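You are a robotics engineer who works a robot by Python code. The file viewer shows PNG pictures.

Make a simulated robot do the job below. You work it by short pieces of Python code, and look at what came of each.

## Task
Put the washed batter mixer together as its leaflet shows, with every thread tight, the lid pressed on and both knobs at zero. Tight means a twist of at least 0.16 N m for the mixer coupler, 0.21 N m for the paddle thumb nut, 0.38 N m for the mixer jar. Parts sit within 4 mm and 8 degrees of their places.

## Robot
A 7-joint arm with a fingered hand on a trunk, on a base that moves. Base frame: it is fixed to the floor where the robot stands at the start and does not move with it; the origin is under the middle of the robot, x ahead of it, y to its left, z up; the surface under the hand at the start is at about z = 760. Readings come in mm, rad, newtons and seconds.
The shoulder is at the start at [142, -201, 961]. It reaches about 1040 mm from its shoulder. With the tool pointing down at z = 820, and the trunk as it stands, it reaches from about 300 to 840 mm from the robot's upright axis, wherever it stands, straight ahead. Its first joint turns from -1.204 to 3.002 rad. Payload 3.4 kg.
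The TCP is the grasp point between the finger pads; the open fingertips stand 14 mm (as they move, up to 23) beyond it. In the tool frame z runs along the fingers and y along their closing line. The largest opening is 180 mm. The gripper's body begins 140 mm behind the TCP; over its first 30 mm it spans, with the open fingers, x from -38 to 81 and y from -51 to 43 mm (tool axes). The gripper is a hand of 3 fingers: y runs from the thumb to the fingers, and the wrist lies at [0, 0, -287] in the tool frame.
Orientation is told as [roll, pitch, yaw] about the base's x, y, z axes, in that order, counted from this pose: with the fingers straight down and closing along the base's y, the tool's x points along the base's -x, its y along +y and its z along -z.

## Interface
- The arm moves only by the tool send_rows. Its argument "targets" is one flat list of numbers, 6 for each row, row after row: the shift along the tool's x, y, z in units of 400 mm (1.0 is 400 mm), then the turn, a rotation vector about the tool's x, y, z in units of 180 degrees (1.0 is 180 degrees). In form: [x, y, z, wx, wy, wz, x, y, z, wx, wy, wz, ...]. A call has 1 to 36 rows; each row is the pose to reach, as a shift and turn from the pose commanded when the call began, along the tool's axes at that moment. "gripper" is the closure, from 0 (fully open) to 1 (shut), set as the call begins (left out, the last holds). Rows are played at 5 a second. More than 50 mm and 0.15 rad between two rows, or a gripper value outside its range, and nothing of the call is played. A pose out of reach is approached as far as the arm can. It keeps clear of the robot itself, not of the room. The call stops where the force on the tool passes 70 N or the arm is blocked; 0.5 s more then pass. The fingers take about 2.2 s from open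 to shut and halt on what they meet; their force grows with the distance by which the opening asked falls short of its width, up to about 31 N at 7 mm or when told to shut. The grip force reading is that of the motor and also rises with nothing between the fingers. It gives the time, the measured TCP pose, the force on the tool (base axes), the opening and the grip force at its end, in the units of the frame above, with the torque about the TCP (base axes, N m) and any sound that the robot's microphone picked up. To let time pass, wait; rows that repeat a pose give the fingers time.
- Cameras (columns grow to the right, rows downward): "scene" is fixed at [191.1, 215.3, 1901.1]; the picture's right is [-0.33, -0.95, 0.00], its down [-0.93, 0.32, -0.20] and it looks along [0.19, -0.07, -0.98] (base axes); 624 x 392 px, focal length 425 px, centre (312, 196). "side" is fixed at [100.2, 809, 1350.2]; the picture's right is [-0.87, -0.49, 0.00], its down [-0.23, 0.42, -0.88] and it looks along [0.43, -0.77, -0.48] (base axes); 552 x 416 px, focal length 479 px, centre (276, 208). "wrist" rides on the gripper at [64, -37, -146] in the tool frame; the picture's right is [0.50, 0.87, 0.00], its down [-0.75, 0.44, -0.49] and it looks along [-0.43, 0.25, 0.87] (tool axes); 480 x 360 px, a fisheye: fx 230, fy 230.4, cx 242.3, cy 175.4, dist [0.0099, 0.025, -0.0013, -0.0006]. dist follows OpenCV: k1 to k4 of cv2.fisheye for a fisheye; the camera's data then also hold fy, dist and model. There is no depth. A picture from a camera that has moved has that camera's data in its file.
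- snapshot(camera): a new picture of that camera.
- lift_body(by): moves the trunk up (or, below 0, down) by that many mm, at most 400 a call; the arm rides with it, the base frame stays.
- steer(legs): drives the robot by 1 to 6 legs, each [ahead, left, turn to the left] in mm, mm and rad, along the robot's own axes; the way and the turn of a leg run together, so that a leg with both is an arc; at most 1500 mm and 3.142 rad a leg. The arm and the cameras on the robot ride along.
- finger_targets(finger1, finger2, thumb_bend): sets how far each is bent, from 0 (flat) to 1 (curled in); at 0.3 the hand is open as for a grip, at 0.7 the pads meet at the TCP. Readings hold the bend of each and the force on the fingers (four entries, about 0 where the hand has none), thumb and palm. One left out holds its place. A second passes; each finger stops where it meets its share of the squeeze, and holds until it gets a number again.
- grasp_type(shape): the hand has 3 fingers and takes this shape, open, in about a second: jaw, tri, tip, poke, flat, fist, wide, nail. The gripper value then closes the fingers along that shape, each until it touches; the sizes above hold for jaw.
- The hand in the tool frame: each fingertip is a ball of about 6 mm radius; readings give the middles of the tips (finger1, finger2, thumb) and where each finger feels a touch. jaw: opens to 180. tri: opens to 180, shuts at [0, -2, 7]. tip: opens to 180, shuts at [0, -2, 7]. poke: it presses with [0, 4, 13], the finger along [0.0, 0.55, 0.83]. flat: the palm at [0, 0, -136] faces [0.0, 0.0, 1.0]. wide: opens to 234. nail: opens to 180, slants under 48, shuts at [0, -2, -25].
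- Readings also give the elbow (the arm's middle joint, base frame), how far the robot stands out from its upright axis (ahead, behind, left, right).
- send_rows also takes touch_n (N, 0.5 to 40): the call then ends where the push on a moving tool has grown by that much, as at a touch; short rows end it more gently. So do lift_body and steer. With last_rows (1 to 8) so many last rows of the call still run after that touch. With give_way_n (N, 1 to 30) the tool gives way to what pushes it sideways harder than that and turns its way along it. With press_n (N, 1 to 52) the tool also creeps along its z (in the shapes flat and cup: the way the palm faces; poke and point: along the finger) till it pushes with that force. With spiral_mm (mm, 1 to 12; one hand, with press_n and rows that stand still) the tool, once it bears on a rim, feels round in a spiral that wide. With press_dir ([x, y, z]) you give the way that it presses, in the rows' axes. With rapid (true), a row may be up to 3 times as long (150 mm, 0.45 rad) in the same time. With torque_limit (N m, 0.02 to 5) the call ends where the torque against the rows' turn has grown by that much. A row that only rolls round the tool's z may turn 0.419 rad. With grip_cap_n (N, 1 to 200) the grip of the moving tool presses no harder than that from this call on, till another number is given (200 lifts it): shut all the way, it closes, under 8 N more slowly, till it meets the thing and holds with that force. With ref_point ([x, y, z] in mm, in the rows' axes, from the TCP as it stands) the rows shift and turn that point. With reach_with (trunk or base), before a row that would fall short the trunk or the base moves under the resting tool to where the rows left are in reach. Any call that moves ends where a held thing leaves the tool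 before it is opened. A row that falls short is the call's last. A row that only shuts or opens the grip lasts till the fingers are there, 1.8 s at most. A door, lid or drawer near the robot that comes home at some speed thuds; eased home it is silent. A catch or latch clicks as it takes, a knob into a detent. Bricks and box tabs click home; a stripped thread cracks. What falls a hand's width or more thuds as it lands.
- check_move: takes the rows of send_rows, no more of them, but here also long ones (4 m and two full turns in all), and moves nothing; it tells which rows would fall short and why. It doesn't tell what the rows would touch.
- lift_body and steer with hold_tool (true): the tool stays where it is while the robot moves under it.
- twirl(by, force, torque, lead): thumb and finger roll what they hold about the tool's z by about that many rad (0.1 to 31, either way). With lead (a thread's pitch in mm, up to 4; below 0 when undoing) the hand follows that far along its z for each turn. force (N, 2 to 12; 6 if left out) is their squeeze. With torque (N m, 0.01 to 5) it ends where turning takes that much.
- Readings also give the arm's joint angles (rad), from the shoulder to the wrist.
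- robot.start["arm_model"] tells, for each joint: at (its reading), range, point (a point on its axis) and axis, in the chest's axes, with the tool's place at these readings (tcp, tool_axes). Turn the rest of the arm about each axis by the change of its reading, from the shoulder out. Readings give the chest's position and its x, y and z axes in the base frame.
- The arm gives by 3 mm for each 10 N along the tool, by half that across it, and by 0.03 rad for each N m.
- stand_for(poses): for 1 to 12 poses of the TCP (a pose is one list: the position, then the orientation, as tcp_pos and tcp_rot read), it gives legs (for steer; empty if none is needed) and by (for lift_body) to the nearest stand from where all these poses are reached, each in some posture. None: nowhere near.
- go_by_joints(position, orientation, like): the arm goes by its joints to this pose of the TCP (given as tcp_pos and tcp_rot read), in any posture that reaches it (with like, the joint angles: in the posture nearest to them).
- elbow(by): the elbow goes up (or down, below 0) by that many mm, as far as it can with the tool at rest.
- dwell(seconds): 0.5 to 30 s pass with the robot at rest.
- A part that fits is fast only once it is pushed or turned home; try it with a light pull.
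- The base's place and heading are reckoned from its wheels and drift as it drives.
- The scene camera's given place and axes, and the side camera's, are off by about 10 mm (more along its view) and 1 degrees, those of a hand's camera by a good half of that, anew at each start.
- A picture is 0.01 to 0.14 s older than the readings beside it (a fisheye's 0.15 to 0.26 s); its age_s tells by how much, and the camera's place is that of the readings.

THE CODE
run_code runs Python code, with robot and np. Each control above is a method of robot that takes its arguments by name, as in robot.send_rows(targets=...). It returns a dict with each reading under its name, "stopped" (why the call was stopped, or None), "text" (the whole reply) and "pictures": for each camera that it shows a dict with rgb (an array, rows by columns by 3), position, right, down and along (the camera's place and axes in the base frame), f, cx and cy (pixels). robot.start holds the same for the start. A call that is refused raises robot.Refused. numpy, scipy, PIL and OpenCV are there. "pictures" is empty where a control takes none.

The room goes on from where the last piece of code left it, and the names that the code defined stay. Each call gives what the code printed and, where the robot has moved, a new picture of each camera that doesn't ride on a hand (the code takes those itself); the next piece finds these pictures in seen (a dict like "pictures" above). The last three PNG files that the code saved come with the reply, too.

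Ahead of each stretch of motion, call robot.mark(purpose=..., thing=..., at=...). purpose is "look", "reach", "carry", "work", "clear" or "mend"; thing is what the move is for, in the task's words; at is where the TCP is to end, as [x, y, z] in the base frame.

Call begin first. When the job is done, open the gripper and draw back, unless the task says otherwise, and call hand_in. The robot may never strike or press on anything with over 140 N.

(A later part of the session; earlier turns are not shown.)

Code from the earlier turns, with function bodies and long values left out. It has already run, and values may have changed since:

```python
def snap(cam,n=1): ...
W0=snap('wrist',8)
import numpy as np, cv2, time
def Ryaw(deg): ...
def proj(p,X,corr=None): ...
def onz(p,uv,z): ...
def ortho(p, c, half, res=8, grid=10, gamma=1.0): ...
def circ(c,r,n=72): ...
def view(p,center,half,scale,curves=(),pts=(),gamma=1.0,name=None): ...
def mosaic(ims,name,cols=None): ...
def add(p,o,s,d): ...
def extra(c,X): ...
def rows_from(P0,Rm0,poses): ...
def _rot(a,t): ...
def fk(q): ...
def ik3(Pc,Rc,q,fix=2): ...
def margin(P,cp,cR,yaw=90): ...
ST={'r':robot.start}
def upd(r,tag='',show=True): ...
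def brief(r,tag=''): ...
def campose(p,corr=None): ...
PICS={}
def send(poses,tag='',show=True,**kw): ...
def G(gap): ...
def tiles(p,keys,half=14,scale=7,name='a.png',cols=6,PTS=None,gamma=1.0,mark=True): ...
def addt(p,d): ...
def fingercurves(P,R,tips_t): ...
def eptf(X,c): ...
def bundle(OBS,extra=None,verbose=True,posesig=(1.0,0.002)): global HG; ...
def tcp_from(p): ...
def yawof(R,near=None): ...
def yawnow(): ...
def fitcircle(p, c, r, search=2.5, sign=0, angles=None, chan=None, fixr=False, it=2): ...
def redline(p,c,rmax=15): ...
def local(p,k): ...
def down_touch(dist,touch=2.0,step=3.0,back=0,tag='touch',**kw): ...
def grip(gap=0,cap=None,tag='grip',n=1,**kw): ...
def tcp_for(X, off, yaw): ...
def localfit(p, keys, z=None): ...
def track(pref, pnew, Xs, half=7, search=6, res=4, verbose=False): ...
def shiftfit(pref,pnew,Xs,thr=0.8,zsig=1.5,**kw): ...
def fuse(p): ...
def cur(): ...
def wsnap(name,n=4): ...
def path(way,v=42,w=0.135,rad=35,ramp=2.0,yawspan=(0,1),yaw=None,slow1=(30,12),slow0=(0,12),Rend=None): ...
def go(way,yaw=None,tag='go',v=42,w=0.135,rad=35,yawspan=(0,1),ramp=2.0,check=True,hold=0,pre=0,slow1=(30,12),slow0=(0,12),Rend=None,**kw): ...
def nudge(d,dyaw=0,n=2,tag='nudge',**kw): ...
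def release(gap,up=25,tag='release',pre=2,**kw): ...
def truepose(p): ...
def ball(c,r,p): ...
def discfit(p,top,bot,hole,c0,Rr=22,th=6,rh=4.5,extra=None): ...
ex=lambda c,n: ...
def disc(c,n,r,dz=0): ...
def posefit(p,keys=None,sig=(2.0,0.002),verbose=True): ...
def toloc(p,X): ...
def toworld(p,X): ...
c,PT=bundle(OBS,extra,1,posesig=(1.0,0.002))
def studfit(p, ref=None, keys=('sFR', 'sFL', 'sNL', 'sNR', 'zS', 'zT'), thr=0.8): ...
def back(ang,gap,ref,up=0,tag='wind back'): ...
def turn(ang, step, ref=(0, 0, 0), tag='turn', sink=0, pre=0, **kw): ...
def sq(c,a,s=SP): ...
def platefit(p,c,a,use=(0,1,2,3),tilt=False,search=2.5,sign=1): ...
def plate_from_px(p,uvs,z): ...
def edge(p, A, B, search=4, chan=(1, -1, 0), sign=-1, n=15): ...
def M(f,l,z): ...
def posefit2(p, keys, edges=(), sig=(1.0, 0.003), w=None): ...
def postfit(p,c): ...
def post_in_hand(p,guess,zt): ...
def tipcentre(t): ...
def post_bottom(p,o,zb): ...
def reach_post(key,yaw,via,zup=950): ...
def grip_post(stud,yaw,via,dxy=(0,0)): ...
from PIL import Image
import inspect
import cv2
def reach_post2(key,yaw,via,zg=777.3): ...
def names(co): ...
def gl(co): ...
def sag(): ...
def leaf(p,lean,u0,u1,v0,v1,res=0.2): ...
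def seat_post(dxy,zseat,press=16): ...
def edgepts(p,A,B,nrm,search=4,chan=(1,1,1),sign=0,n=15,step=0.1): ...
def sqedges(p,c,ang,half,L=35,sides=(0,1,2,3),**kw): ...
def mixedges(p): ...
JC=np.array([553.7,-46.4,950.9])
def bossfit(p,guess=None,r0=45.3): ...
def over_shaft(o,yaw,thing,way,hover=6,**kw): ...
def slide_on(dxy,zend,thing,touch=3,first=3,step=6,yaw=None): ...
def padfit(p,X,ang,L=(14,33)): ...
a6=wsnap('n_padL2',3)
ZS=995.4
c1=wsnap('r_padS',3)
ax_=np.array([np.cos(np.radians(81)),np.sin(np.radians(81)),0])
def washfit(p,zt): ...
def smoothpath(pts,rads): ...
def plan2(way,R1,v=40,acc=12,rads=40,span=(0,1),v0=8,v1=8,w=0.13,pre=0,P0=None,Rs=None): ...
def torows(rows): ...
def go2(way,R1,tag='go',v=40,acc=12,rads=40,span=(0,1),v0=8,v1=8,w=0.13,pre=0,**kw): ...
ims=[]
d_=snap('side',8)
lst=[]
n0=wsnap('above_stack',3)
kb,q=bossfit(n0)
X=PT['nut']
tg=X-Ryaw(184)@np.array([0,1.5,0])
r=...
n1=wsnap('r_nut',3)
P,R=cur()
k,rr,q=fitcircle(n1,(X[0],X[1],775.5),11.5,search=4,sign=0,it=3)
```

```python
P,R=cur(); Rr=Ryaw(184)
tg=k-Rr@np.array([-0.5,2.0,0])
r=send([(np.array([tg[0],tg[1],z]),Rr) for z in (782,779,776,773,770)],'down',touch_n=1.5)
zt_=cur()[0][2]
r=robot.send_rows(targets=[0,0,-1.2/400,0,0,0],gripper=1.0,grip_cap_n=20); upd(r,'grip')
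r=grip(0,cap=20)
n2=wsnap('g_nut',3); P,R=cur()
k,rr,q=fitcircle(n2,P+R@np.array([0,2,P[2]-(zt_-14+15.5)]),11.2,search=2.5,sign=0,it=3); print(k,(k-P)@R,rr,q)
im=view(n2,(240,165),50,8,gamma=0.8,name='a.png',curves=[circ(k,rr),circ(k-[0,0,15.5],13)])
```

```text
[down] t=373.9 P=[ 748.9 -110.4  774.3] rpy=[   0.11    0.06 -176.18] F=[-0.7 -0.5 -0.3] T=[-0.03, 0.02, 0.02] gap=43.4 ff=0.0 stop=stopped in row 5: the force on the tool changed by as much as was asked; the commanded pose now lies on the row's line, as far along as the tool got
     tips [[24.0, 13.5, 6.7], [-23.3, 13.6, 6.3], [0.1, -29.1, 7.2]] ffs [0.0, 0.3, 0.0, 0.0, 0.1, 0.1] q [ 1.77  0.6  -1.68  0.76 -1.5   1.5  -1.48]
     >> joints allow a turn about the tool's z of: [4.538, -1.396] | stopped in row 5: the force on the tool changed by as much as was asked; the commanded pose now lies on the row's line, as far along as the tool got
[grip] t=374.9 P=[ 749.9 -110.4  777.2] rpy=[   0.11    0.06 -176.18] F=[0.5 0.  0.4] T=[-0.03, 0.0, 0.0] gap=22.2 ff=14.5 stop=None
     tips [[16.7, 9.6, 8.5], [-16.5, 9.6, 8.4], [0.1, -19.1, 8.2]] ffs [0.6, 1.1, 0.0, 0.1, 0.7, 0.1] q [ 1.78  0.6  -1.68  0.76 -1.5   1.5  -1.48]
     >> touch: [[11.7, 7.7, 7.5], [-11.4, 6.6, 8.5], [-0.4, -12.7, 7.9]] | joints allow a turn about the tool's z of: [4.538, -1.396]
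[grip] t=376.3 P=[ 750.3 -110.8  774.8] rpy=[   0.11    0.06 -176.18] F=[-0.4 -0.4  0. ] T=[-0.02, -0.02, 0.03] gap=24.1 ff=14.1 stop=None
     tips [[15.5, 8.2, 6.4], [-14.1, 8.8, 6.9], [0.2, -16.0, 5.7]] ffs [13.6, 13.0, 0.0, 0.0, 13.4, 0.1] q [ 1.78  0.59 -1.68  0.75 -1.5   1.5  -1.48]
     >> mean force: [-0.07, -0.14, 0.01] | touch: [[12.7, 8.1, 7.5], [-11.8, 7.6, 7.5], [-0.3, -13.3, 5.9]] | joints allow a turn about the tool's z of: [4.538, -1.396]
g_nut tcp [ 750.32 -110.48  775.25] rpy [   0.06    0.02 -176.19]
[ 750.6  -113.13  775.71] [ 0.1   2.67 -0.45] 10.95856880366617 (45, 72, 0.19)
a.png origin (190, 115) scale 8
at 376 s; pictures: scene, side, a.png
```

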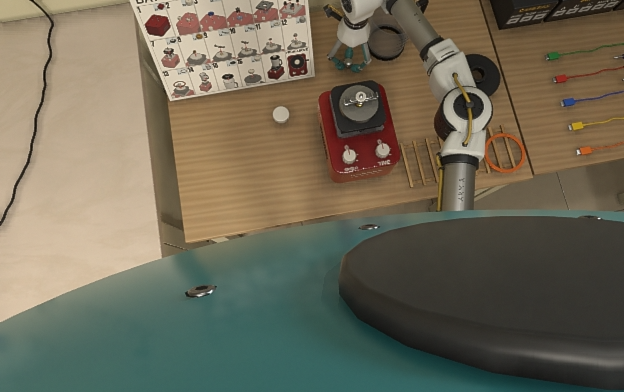

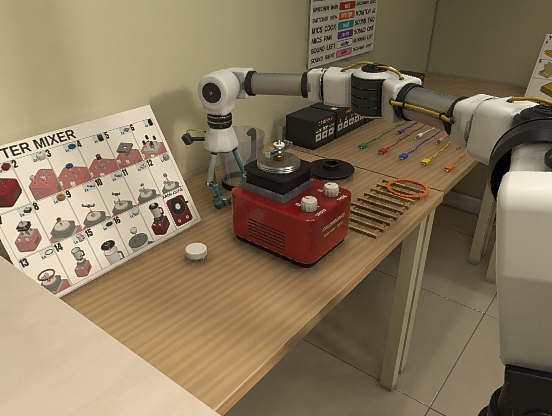

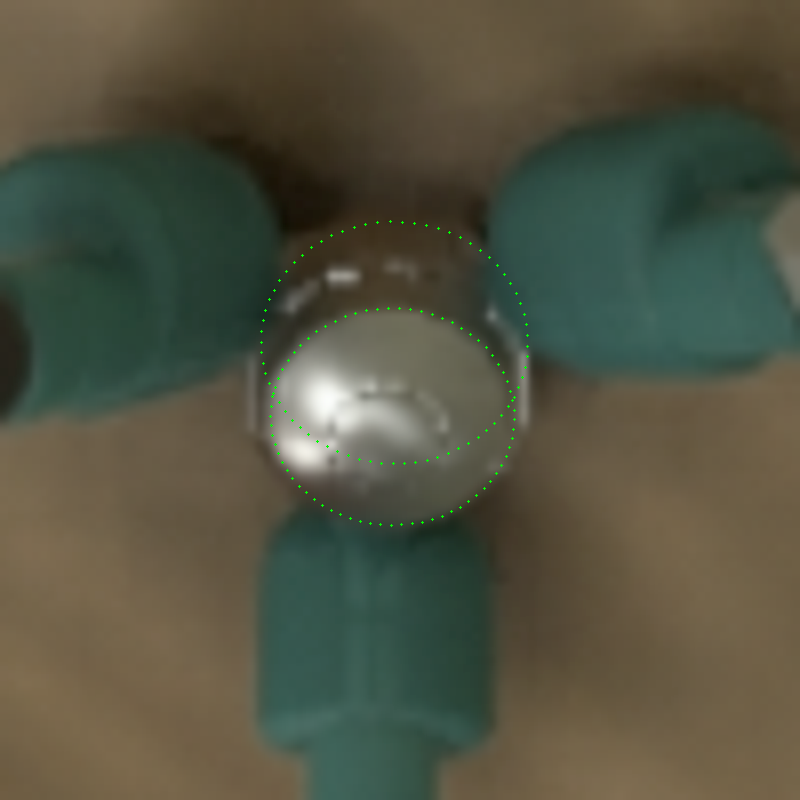

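```python
P,R=cur()
oN=np.array([0.3,2.0,15.0]); RN=Ryaw(294); Tg=np.array([JC[0]+0.5,JC[1],ZS+6])-RN@oN
robot.mark(purpose='carry',thing='thumb nut',at=[float(x) for x in Tg])
r=go2([(P[0],P[1],1042),(Tg[0],Tg[1],1042),Tg],RN,'over shaft',rads=(110,20),span=(0.2,0.92),v1=6,w=0.145); ST['yaw']=294
hN=wsnap('h_nut',3); P,R=cur()
kb,q=bossfit(hN); print(kb,q)
k,rr,q=fitcircle(hN,P+R@np.array([0.1,2.67,-0.45]),11,search=2,sign=0,it=3); print(k,(k-P)@R,rr,q)
print('need',kb-k, kb-(P+R@oN))
im=view(hN,(240,145),80,6,gamma=0.8,name='a.png',curves=[circ(k,rr),circ(k-[0,0,15.5],13),circ(kb,45.3),circ(kb+[0,0,32],11.4),circ(kb+[0,0,44.5],3)])
Image.fromarray(n2['rgb']).resize((960,720),Image.BICUBIC).save('b.png')
```

```text
[over shaft] t=382.2 P=[ 551.7  -47.2 1018.5] rpy=[ -0.34   0.11 -66.18] F=[-0.4 -0.3 -0.5] T=[-0.03, -0.01, 0.0] gap=23.4 ff=19.8 stop=None
     tips [[15.2, 10.0, 7.1], [-14.1, 8.8, 6.9], [0.1, -14.1, 6.5]] ffs [20.1, 19.6, 0.0, 0.1, 17.8, 0.1] q [ 2.1   0.88 -1.48  1.53 -1.36  1.93 -2.86]
     >> touch: [[13.4, 7.7, 7.3], [-12.2, 8.5, 6.4], [-0.2, -11.8, 6.6]] | joints allow a turn about the tool's z of: [5.934, 0.0]
h_nut tcp [ 551.51  -47.26 1018.1 ] rpy [ -0.32   0.19 -66.17]
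[555.17 -46.54 951.91] (44, 72, 0.11)
[ 554.52  -46.42 1018.54] [-0.45  3.1  -0.45] 11.103438106624093 (47, 72, 0.2)
need [  0.64  -0.13 -66.63] [  2.05  -0.38 -51.18]
a.png origin (160, 65) scale 6
at 382 s; pictures: scene, side, a.png, b.png
```

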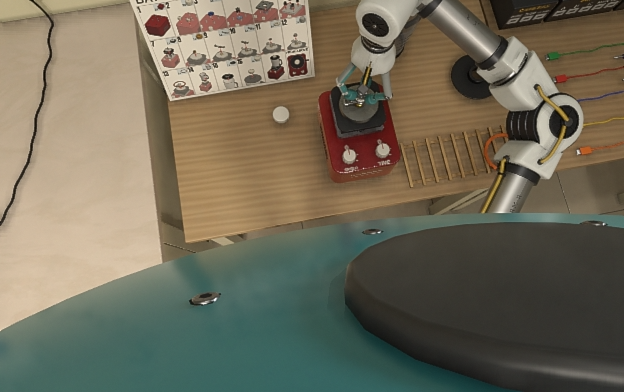

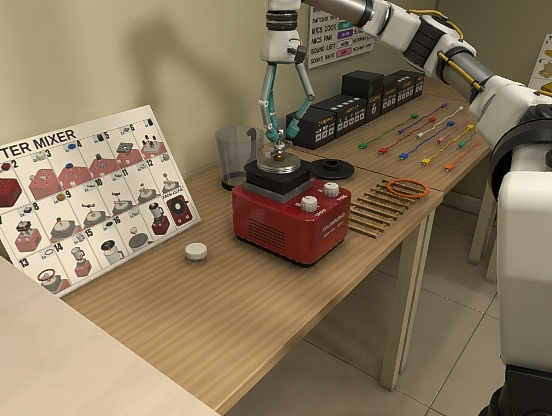

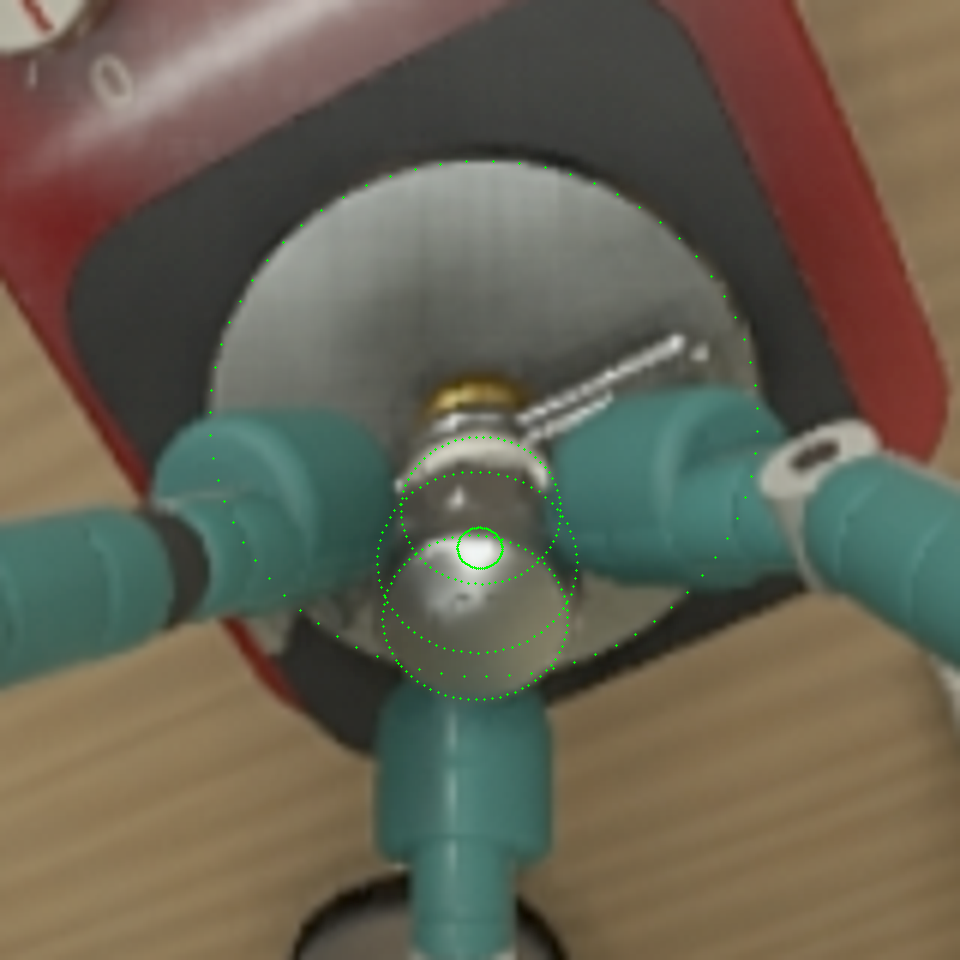

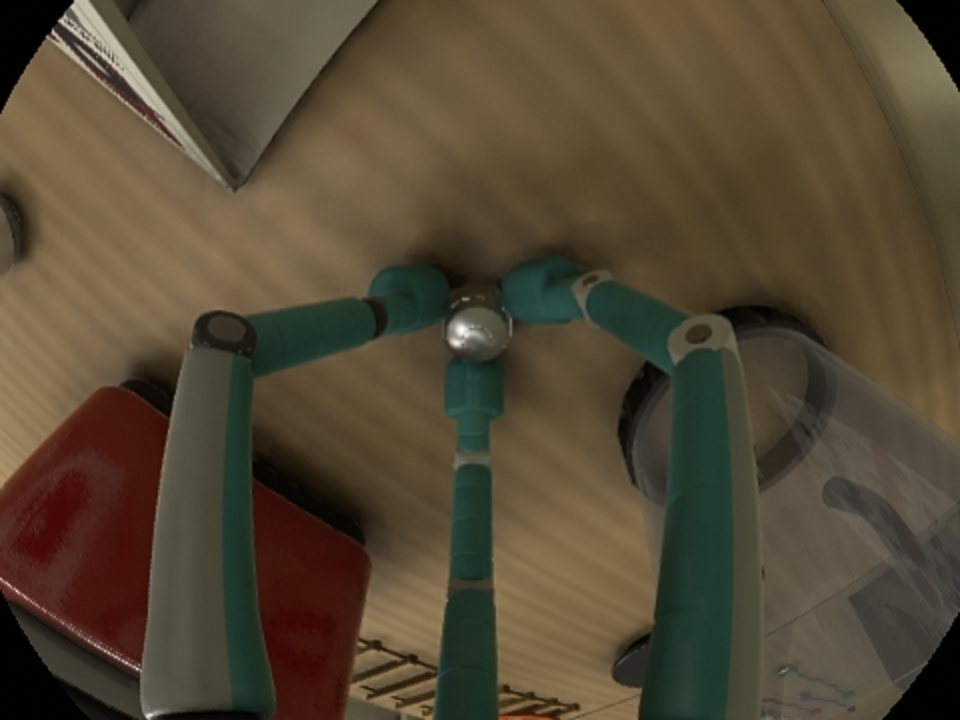

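```python
P,R=cur()
robot.mark(purpose='carry',thing='thumb nut',at=[float(P[0]+1.1),float(P[1]-0.9),1008.])
r=send([(np.array([P[0]+1.1,P[1]-0.9,z]),RN) for z in (1017,1014,1011,1008,1005,1002,999,996)],'set on',touch_n=2.5)
hN2=wsnap('s_nut',3); P,R=cur()
kb,q=bossfit(hN2); print(kb,q)
k,rr,q=fitcircle(hN2,P+R@np.array([0.3,2.7,-2]),11,search=2,sign=0,it=3); print(k,(k-P)@R,rr,q)
print('need',kb-k,'nut bottom over boss',P[2]-15-kb[2])
```

```text
[set on] t=384.1 P=[ 552.6  -47.9 1007.5] rpy=[  0.29  -0.23 -65.89] F=[ 0.8 -0.8 -0.1] T=[-0.01, -0.03, 0.0] gap=24.0 ff=19.8 stop=stopped in row 7: the force on the tool changed by as much as was asked; the commanded pose now lies on the row's line, as far along as the tool got
     tips [[14.9, 9.9, 6.1], [-14.1, 8.8, 6.9], [0.1, -14.1, 6.5]] ffs [20.3, 20.5, 0.0, 0.0, 17.0, 0.0] q [ 2.08  0.89 -1.48  1.56 -1.38  1.91 -2.86]
     >> touch: [[11.8, 7.3, 5.1], [-12.4, 8.2, 7.1], [0.2, -12.0, 5.4]] | joints allow a turn about the tool's z of: [5.934, 0.0] | stopped in row 7: the force on the tool changed by as much as was asked; the commanded pose now lies on the row's line, as far along as the tool got
s_nut tcp [ 553.15  -47.82 1007.01] rpy [  0.32  -0.31 -65.84]
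[555.01 -46.31 952.42] (40, 72, 0.11)
[ 555.33  -46.82 1009.02] [ 0.01  2.42 -2.  ] 11.113656202339603 (46, 72, 0.2)
need [ -0.32   0.51 -56.6 ] nut bottom over boss 39.58509444330775
at 384 s; pictures: scene, side
```

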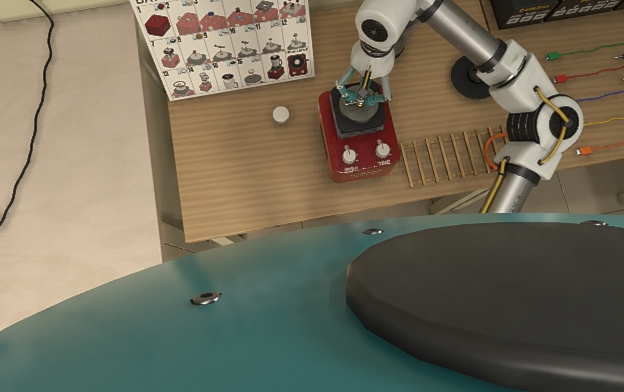

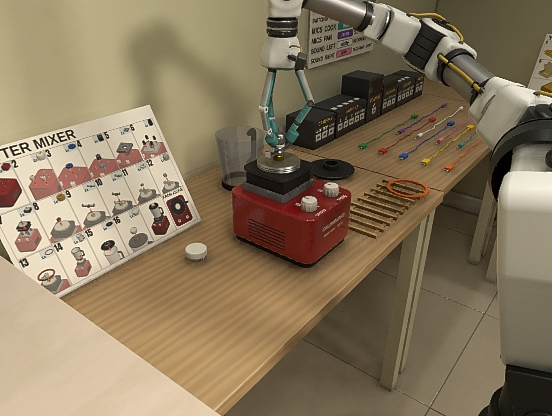

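```python
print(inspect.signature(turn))
robot.mark(purpose='work',thing='thumb nut',at=[553.,-47.8,1000.])
def nutz(tag):
    p=wsnap(tag,3); P,R=cur(); kb,q=bossfit(p)
    k,rr,q2=fitcircle(p,P+R@np.array([0.3,2.7,-2]),11,search=2,sign=0,it=3)
    print('boss',kb,q,'nut tool',(k-P)@R,rr,'off',(k-kb)[:2],'TCP over boss',P[2]-kb[2]); return p,kb
r=turn(5.6,0.25,ref=(0.2,2.0,0),pre=1,press_n=2.5,torque_limit=0.2)
print(r.get('heard'))
p,kb=nutz('nut1')
im=view(p,(240,145),80,6,gamma=0.8,name='a.png',curves=[circ(kb,45.3),np.array([kb+[0,0,27]+s*ax_ for s in np.arange(-38,38,1.)])])
```

```text
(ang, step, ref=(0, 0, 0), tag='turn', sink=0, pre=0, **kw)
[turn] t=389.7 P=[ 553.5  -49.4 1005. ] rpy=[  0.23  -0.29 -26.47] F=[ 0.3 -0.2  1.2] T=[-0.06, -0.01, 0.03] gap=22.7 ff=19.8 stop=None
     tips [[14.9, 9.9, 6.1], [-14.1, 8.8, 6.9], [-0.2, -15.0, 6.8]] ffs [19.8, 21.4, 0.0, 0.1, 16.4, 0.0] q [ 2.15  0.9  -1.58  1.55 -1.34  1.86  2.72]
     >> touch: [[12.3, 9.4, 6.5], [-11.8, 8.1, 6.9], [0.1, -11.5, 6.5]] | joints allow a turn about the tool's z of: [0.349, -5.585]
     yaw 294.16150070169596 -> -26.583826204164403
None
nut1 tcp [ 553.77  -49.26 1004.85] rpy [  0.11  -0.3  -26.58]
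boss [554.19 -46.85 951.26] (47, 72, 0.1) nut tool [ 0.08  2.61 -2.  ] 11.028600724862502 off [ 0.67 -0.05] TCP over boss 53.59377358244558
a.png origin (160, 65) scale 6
at 390 s; pictures: scene, side, a.png
```

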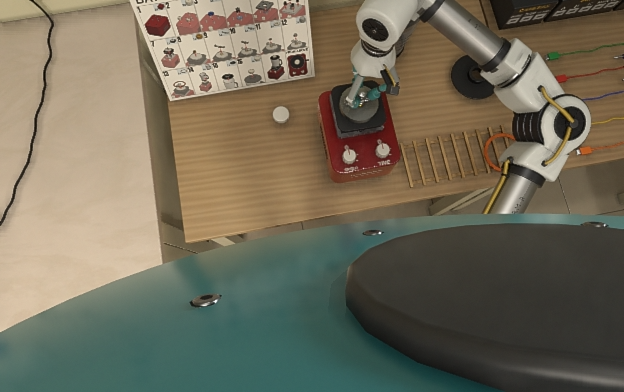

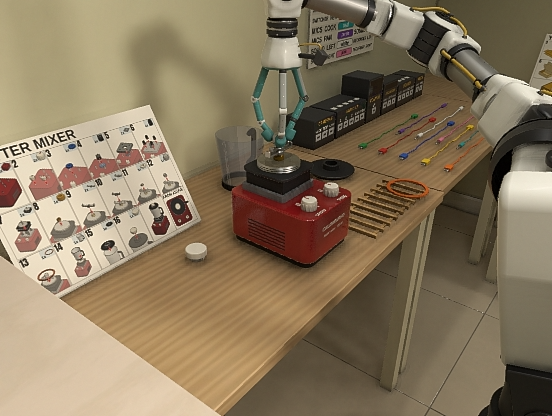

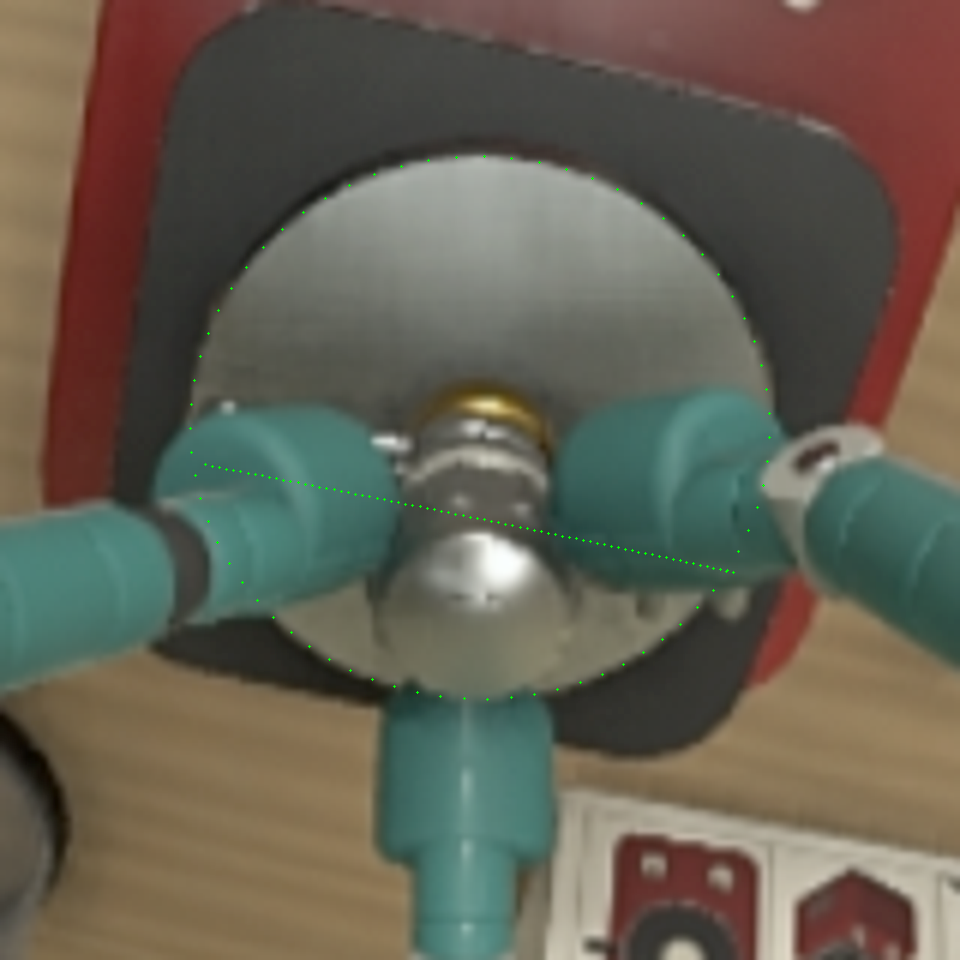

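```python
REFN=(0.2,2.0,0)
r=back(5.6,35,REFN,up=1.5)
r=turn(5.6,0.25,ref=REFN,pre=4,gripper=1.0,press_n=2.5,torque_limit=0.2,grip_cap_n=20)
print(r.get('heard'))
p,kb=nutz('nut2')
im=view(p,(240,145),80,6,gamma=0.8,name='a.png',curves=[circ(kb,45.3),np.array([kb+[0,0,27]+s*ax_ for s in np.arange(-38,38,1.)])])
```

```text
[wind back] t=394.6 P=[ 552.3  -48.5 1005.5] rpy=[  0.17  -0.11 -65.72] F=[0.  0.  0.3] T=[0.05, -0.04, -0.02] gap=35.6 ff=0.0 stop=None
     tips [[21.4, 11.8, 7.2], [-20.7, 11.9, 7.1], [-0.3, -23.4, 6.9]] ffs [0.0, 0.0, 0.0, 0.0, 0.1, 0.0] q [ 1.91  0.87 -1.22  1.55 -1.49  2.03 -2.85]
     >> joints allow a turn about the tool's z of: [5.934, 0.0]
[turn] t=402.1 P=[ 552.7  -49.9 1004. ] rpy=[  0.06  -0.23 -26.59] F=[-0.8 -1.2  2.1] T=[0.01, 0.02, 0.01] gap=25.0 ff=14.3 stop=None
     tips [[16.0, 10.2, 6.3], [-15.1, 9.0, 7.0], [-0.1, -15.0, 6.0]] ffs [16.6, 17.1, 0.0, 0.0, 14.1, 0.0] q [ 1.92  0.87 -1.24  1.55 -1.48  2.01  2.75]
     >> touch: [[13.9, 8.7, 6.3], [-12.0, 8.1, 7.0], [-0.1, -11.1, 6.2]] | joints allow a turn about the tool's z of: [0.175, -5.585]
     yaw 294.3540192744597 -> -26.436946957909843
None
nut2 tcp [ 553.21  -49.45 1004.05] rpy [  0.07  -0.19 -26.44]
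boss [554.   -46.29 952.14] (43, 72, 0.2) nut tool [-0.23  3.61 -2.  ] 11.091140339477489 off [ 1.01 -0.03] TCP over boss 51.90282381065174
a.png origin (160, 65) scale 6
at 402 s; pictures: scene, side, a.png
```

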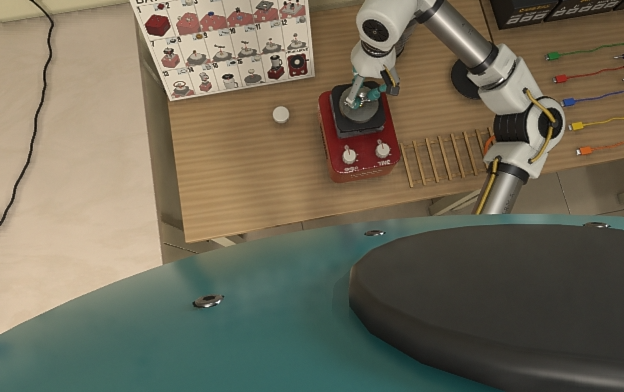

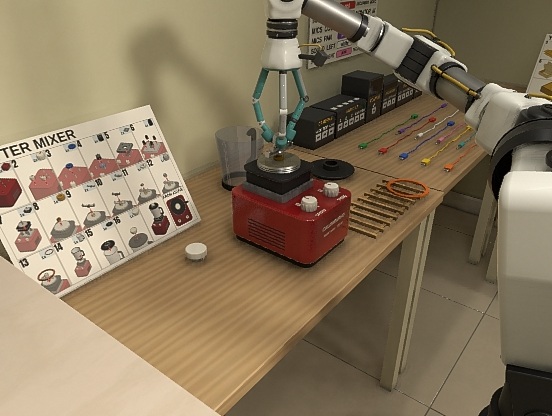

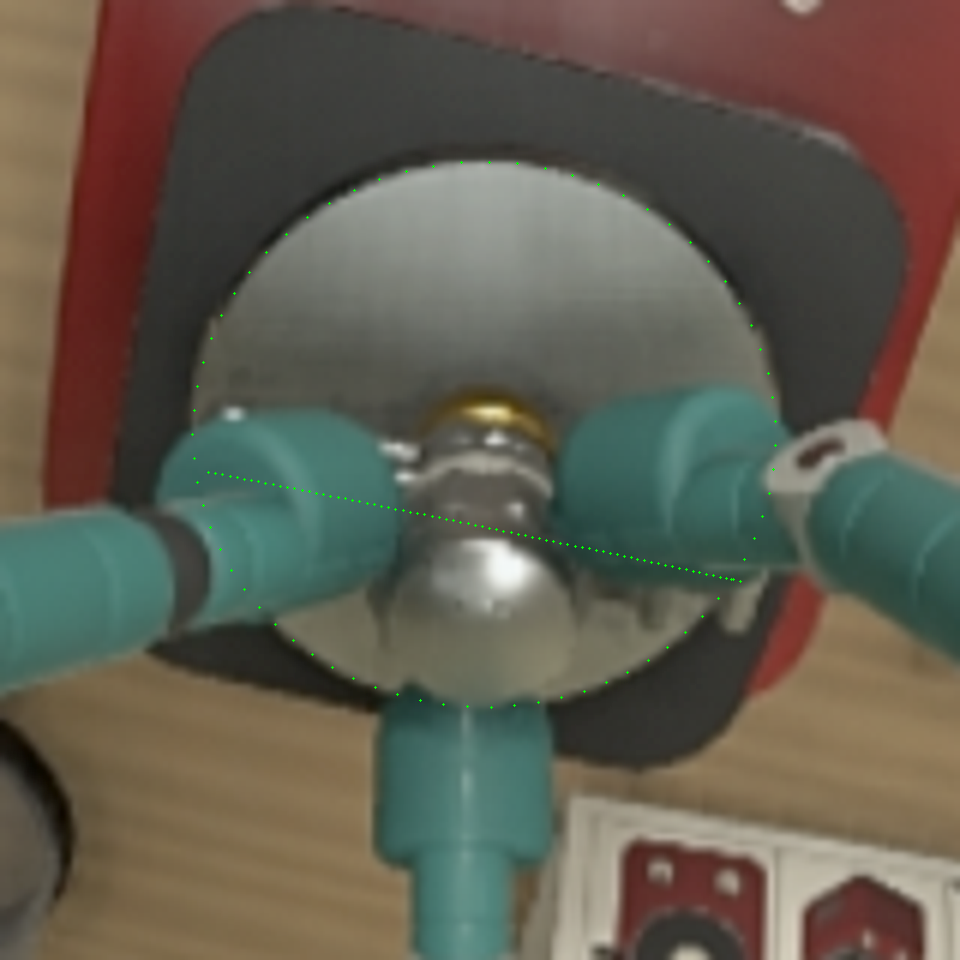

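```python
r=back(5.6,35,REFN,up=1.5)
r=turn(5.6,0.25,ref=REFN,pre=4,gripper=1.0,press_n=2.5,torque_limit=0.2,grip_cap_n=22)
print(r.get('heard'))
p,kb=nutz('nut3')
im=view(p,(240,145),80,6,gamma=0.8,name='a.png',curves=[circ(kb,45.3),np.array([kb+[0,0,27]+s*ax_ for s in np.arange(-38,38,1.)])])
```

```text
[wind back] t=407.0 P=[ 552.9  -49.  1004.4] rpy=[  0.    -0.29 -66.  ] F=[0.1 0.9 0. ] T=[-0.01, 0.04, 0.0] gap=34.9 ff=0.0 stop=None
     tips [[21.2, 11.5, 6.0], [-21.4, 11.9, 8.2], [-0.3, -24.9, 6.8]] ffs [0.0, 0.1, 0.1, 0.1, 0.1, 0.0] q [ 1.9   0.86 -1.21  1.55 -1.5   2.03 -2.84]
     >> joints allow a turn about the tool's z of: [5.934, 0.0]
[turn] t=414.7 P=[ 554.1  -50.3 1001.4] rpy=[ -0.06  -0.23 -26.7 ] F=[ 0.3 -2.6  3.9] T=[0.05, -0.04, 0.03] gap=24.4 ff=22.3 stop=None
     tips [[16.3, 9.4, 6.3], [-14.6, 7.9, 7.0], [-0.1, -13.7, 5.8]] ffs [22.9, 20.3, 0.0, 0.0, 21.1, 0.0] q [ 1.9   0.87 -1.22  1.55 -1.49  2.02  2.75]
     >> touch: [[14.1, 7.3, 6.3], [-12.0, 7.4, 6.3], [1.0, -10.8, 6.0]] | joints allow a turn about the tool's z of: [0.175, -5.585]
     yaw 294.0496985469098 -> -26.779087081938037
None
nut3 tcp [ 554.12  -50.2  1001.39] rpy [ -0.1   -0.13 -26.78]
boss [554.05 -46.87 951.39] (42, 72, 0.12) nut tool [ 0.39  3.67 -2.  ] 11.095720236210813 off [1.38 0.12] TCP over boss 50.00396705182027
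a.png origin (160, 65) scale 6
at 415 s; pictures: scene, side, a.png
```

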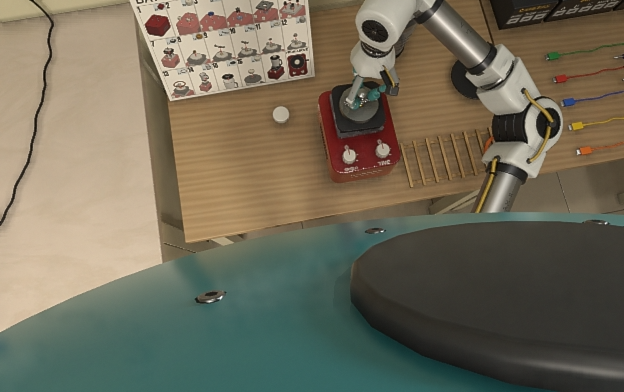

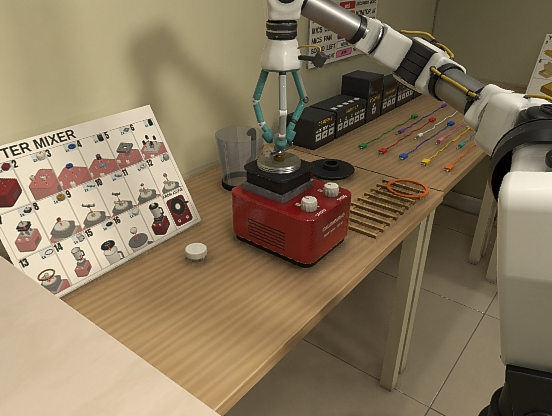

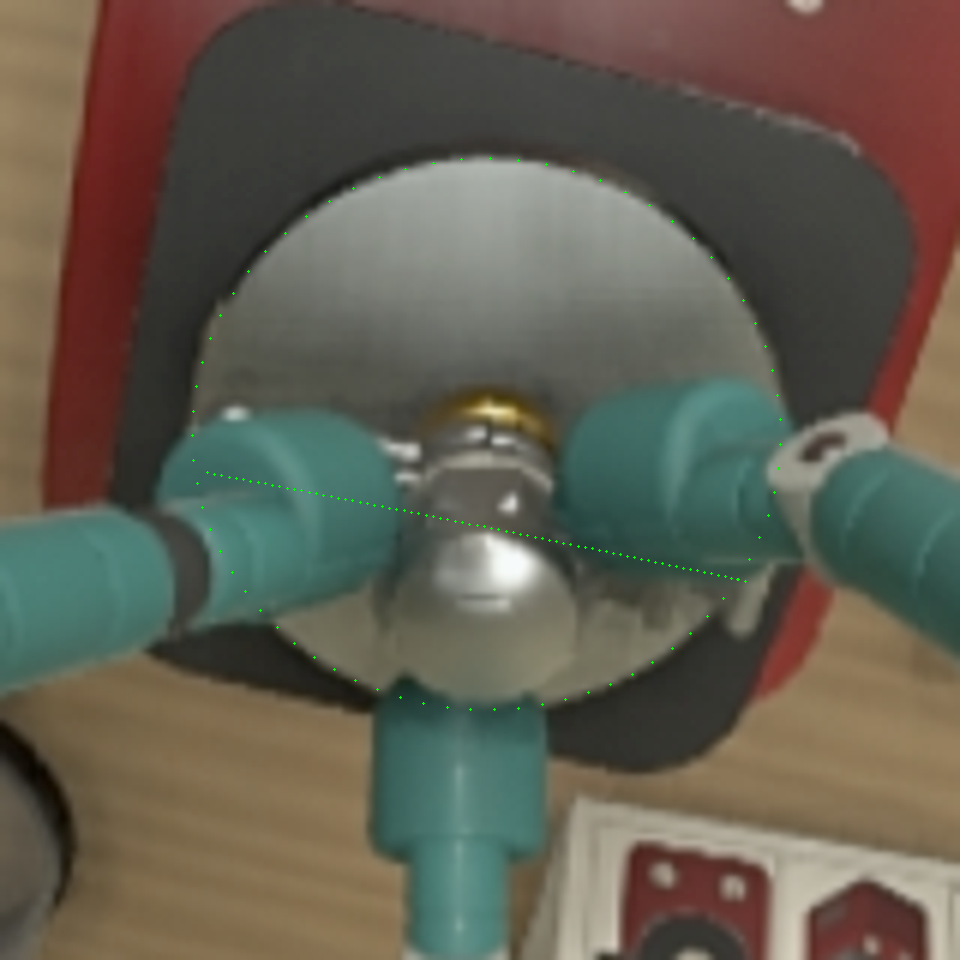

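```python
r=back(5.6,35,REFN,up=1.8)
r=turn(5.6,0.2,ref=REFN,pre=4,gripper=1.0,press_n=2.5,torque_limit=0.22,grip_cap_n=24)
print(r.get('heard'),r['wrist_torque'])
p,kb=nutz('nut4')
im=view(p,(240,145),80,6,gamma=0.8,name='a.png',curves=[circ(kb,45.3),np.array([kb+[0,0,27]+s*ax_ for s in np.arange(-38,38,1.)])])
```

```text
[wind back] t=420.5 P=[ 552.6  -49.1 1002.2] rpy=[  0.11   0.   -65.72] F=[-0.2  0.4 -0.6] T=[0.0, -0.01, 0.0] gap=35.0 ff=0.0 stop=None
     tips [[20.4, 10.6, 7.1], [-20.2, 12.7, 7.8], [-0.6, -24.3, 7.4]] ffs [0.1, 0.0, 0.0, 0.1, 0.0, 0.0] q [ 1.89  0.87 -1.21  1.56 -1.5   2.03 -2.85]
     >> joints allow a turn about the tool's z of: [5.934, 0.0]
[turn] t=428.9 P=[ 553.5  -50.3 1000.7] rpy=[  0.11  -0.34 -26.7 ] F=[ 1.  -1.3  1.4] T=[0.01, 0.0, 0.02] gap=25.1 ff=24.0 stop=None
     tips [[16.4, 10.2, 6.1], [-15.0, 8.7, 7.1], [-0.3, -13.9, 6.1]] ffs [24.1, 24.9, 0.1, 0.0, 20.6, 0.1] q [ 1.89  0.87 -1.22  1.56 -1.5   2.02  2.75]
     >> touch: [[13.2, 9.4, 5.5], [-11.2, 7.8, 6.9], [0.0, -11.2, 6.2]] | joints allow a turn about the tool's z of: [0.175, -5.585]
     yaw 294.2464530184615 -> -26.72482679611925
None [0.01, 0.0, 0.02]
nut4 tcp [ 553.51  -49.96 1000.68] rpy [  0.07  -0.34 -26.72]
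boss [553.83 -46.95 952.36] (43, 72, 0.11) nut tool [-0.47  3.54 -1.99] 11.145798920791508 off [ 1.68 -0.06] TCP over boss 48.319579479065965
a.png origin (160, 65) scale 6
at 429 s; pictures: scene, side, a.png
```

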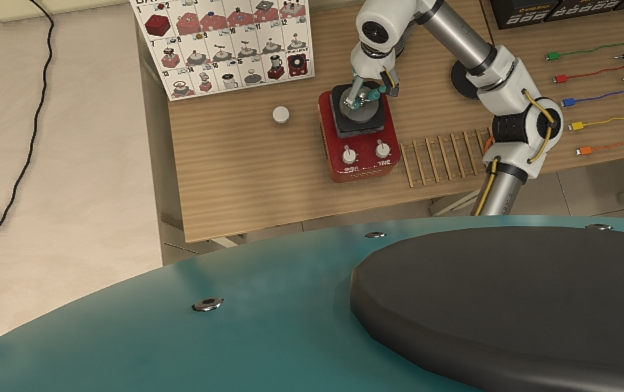

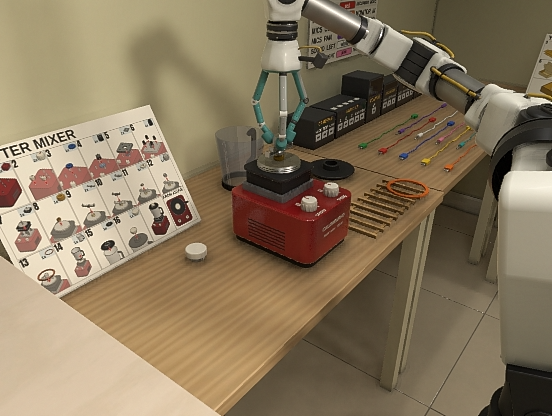

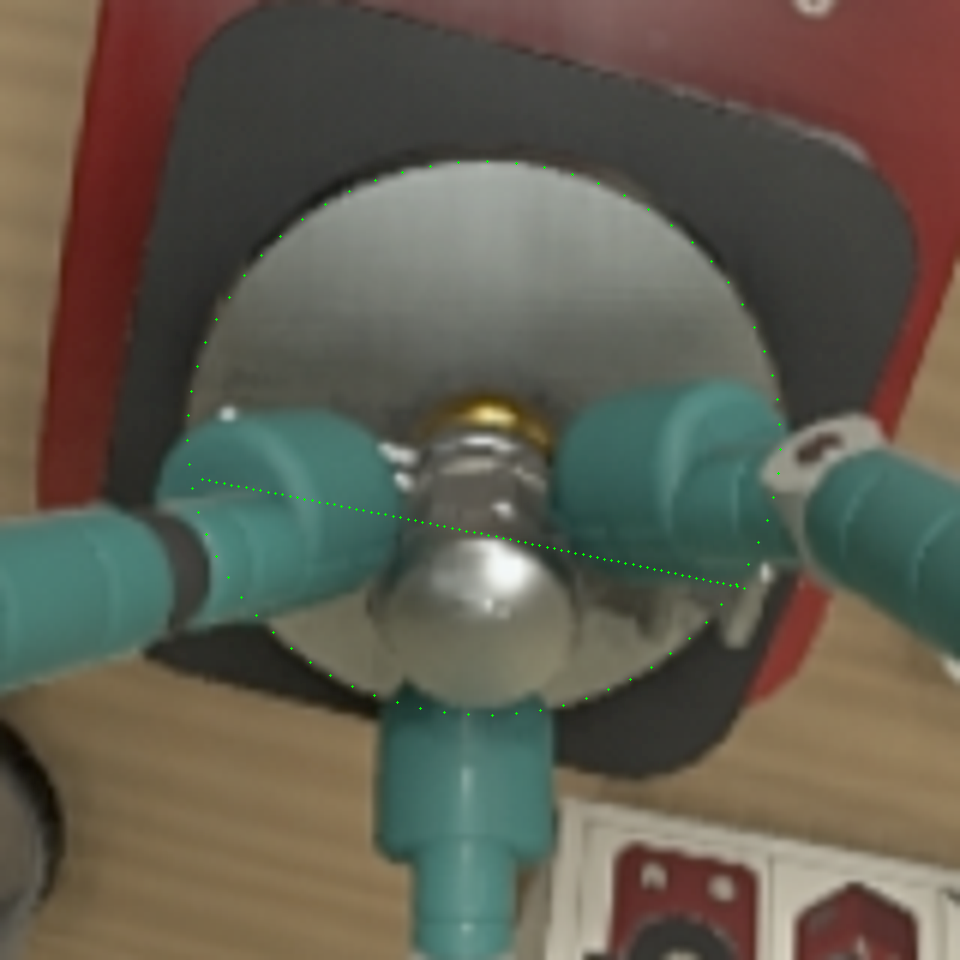

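```python
r=back(5.6,35,REFN,up=3.5)
r=turn(5.6,0.2,ref=REFN,pre=4,gripper=1.0,press_n=2.0,torque_limit=0.22,grip_cap_n=24)
print(r.get('heard'),r['wrist_torque'])
p,kb=nutz('nut5')
im=view(p,(240,145),80,6,gamma=0.8,name='a.png',curves=[circ(kb,45.3),np.array([kb+[0,0,27]+s*ax_ for s in np.arange(-38,38,1.)])])
```

```text
[wind back] t=433.8 P=[ 553.3  -48.6 1003.7] rpy=[  0.23   0.06 -65.55] F=[ 0.1  0.  -0.2] T=[0.0, -0.01, 0.0] gap=35.7 ff=0.2 stop=None
     tips [[19.5, 11.9, 7.1], [-19.7, 11.4, 6.9], [0.0, -24.6, 6.8]] ffs [0.0, 0.0, 0.1, 0.0, 0.0, 0.1] q [ 1.87  0.86 -1.19  1.55 -1.5   2.03 -2.85]
     >> joints allow a turn about the tool's z of: [5.934, 0.0]
[turn] t=440.3 P=[ 555.4  -45.6 1000.8] rpy=[  0.06   0.06 145.65] F=[-1.1  0.3  2.2] T=[-0.03, 0.02, 0.17] gap=25.9 ff=23.9 stop=stopped in row 19: the torque grew by the amount asked; the commanded pose is now the measured one
     tips [[15.0, 9.6, 5.9], [-14.7, 8.8, 6.8], [0.4, -15.9, 5.6]] ffs [24.2, 24.7, 0.0, 0.0, 20.0, 0.0] q [ 1.87  0.85 -1.19  1.55 -1.51  2.03 -0.25]
     >> touch: [[12.3, 9.2, 6.4], [-13.0, 8.0, 7.0], [0.4, -11.3, 4.4]] | joints allow a turn about the tool's z of: [3.142, -2.618] | stopped in row 19: the torque grew by the amount asked; the commanded pose is now the measured one
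     yaw 294.35028663933747 -> 145.65146555698485
None [-0.03, 0.02, 0.17]
nut5 tcp [ 555.41  -45.48 1000.99] rpy [  0.08   0.12 145.65]
boss [554.3  -48.2  951.31] (49, 72, 0.1) nut tool [ 0.1   2.86 -2.  ] 10.994482258325387 off [-0.43  0.31] TCP over boss 49.6801654951646
a.png origin (160, 65) scale 6
at 440 s; pictures: scene, side, a.png
```

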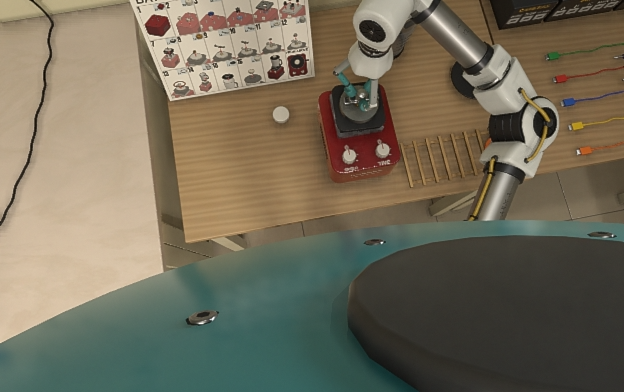

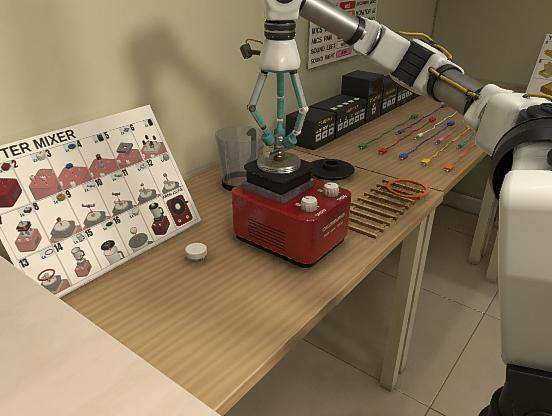

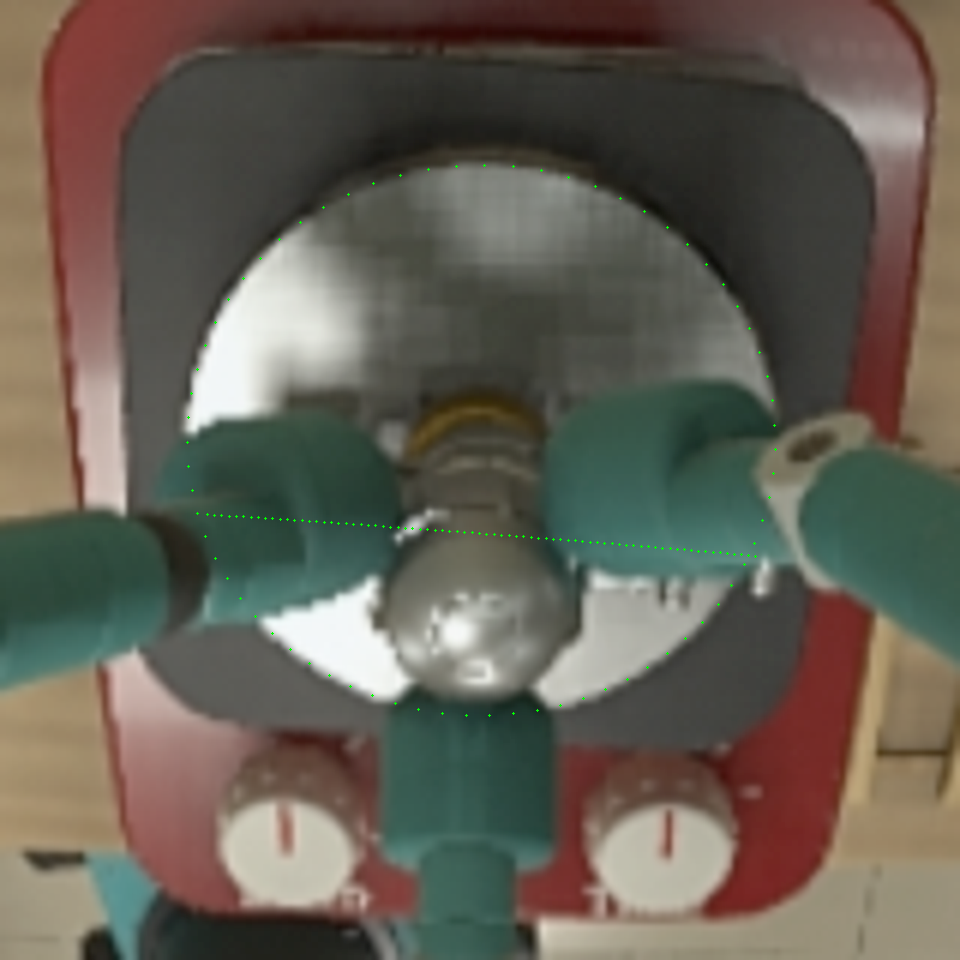

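```python
def twist(da,ref,hold=2,**kw):
    rows=[0,0,0,0,0,da/np.pi]*(1+hold)
    y0=yawnow(); r=robot.send_rows(targets=[float(x) for x in rows],ref_point=[float(x) for x in ref],**kw)
    ST['r']=r; print('twist',round(da,3),'T',r['wrist_torque'],'F',r.get('mean force'),'rot',r['tcp_rot'],'q7',r['joint angles'][6],'heard',r.get('heard'),'ff',r['finger_force'],r['stopped']); return r
for i in range(4):
    r=twist(0.05,REFN)
    if r['wrist_torque'][2]>=0.28 or r.get('heard'): break
upd(r,'tight')
```

```text
twist 0.05 T [-0.02, 0.03, 0.26] F [0.17, 0.9, 0.85] rot [0.0, 0.005, 2.503] q7 -0.211 heard None ff 24.2 None
twist 0.05 T [-0.02, 0.05, 0.24] F [0.48, 0.23, 1.04] rot [0.002, 0.004, 2.453] q7 -0.164 heard None ff 24.2 None
twist 0.05 T [-0.02, 0.1, 0.28] F [-0.26, 0.75, 0.44] rot [0.002, 0.01, 2.404] q7 -0.117 heard None ff 24.3 None
[tight] t=442.4 P=[ 555.4  -45.6 1000.8] rpy=[  0.11   0.57 137.74] F=[-1.4  0.1  1.4] T=[-0.02, 0.1, 0.28] gap=25.4 ff=24.3 stop=None
     tips [[16.4, 8.8, 6.0], [-14.7, 8.8, 6.8], [0.4, -15.9, 5.6]] ffs [25.9, 25.0, 0.0, 0.1, 19.5, 0.0] q [ 1.93  0.87 -1.29  1.55 -1.48  1.98 -0.12]
     >> mean force: [-0.26, 0.75, 0.44] | touch: [[13.0, 8.1, 6.3], [-11.7, 7.4, 6.5], [0.4, -10.9, 4.9]] | joints allow a turn about the tool's z of: [3.142, -2.793]
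at 442 s; pictures: scene, side
```

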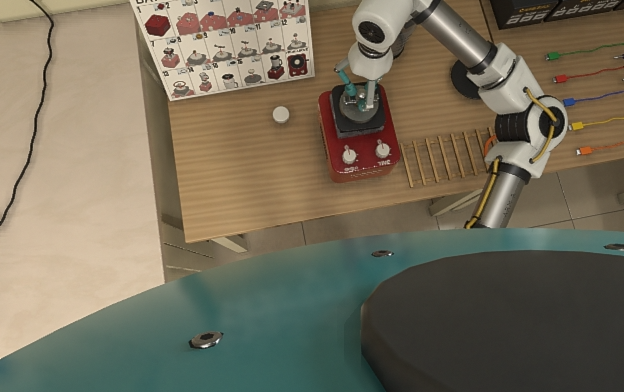

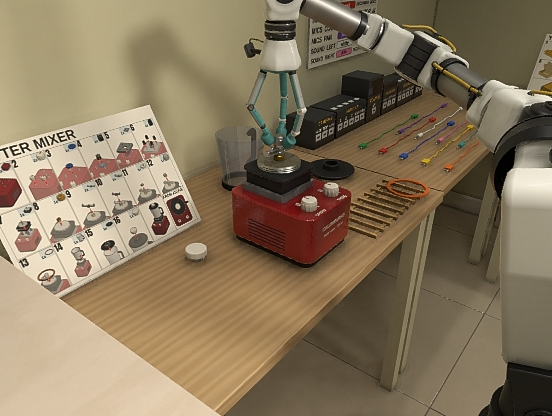

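```python
r=twist(0.08,REFN,hold=2)
upd(r,'tight')
p,kb=nutz('nut6')
ims=[view(q_,(240,160),75,6,gamma=0.8)[0] for q_ in (PICS['nut5'],p)]
mosaic(ims,'a.png',2)
print(sqedges(p,kb-[0,0,16.3],-9,59.8,L=30,sides=(0,1,3),chan=(1,-1,0),sign=1,search=3))
```

```text
twist 0.08 T [-0.01, 0.07, 0.25] F [-0.32, 1.74, 0.68] rot [0.003, 0.005, 2.324] q7 -0.044 heard None ff 23.8 None
[tight] t=443.3 P=[ 555.4  -45.8 1000.8] rpy=[  0.17   0.29 133.16] F=[0.  0.6 0.9] T=[-0.01, 0.07, 0.25] gap=25.5 ff=23.8 stop=None
     tips [[16.4, 8.8, 6.0], [-14.7, 8.8, 6.8], [0.4, -15.9, 5.6]] ffs [26.0, 24.4, 0.0, 0.1, 20.5, 0.0] q [ 1.98  0.88 -1.37  1.55 -1.44  1.95 -0.04]
     >> mean force: [-0.32, 1.74, 0.68] | touch: [[13.2, 7.8, 5.7], [-12.1, 7.2, 6.6], [0.6, -11.9, 4.2]] | joints allow a turn about the tool's z of: [2.967, -2.967]
nut6 tcp [ 555.91  -45.62 1000.75] rpy [  0.22   0.38 133.14]
boss [554.36 -47.83 951.16] (48, 72, 0.1) nut tool [ 0.2   2.75 -2.  ] 10.918879086492979 off [-0.33  0.2 ] TCP over boss 49.592569024611066
{0: (np.float64(61.6), np.float64(-9.54), 9, 15), 1: (np.float64(60.14), np.float64(-11.93), 9, 12), 3: (np.float64(59.64), np.float64(-11.21), 9, 14)}
at 443 s; pictures: scene, side, a.png
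```

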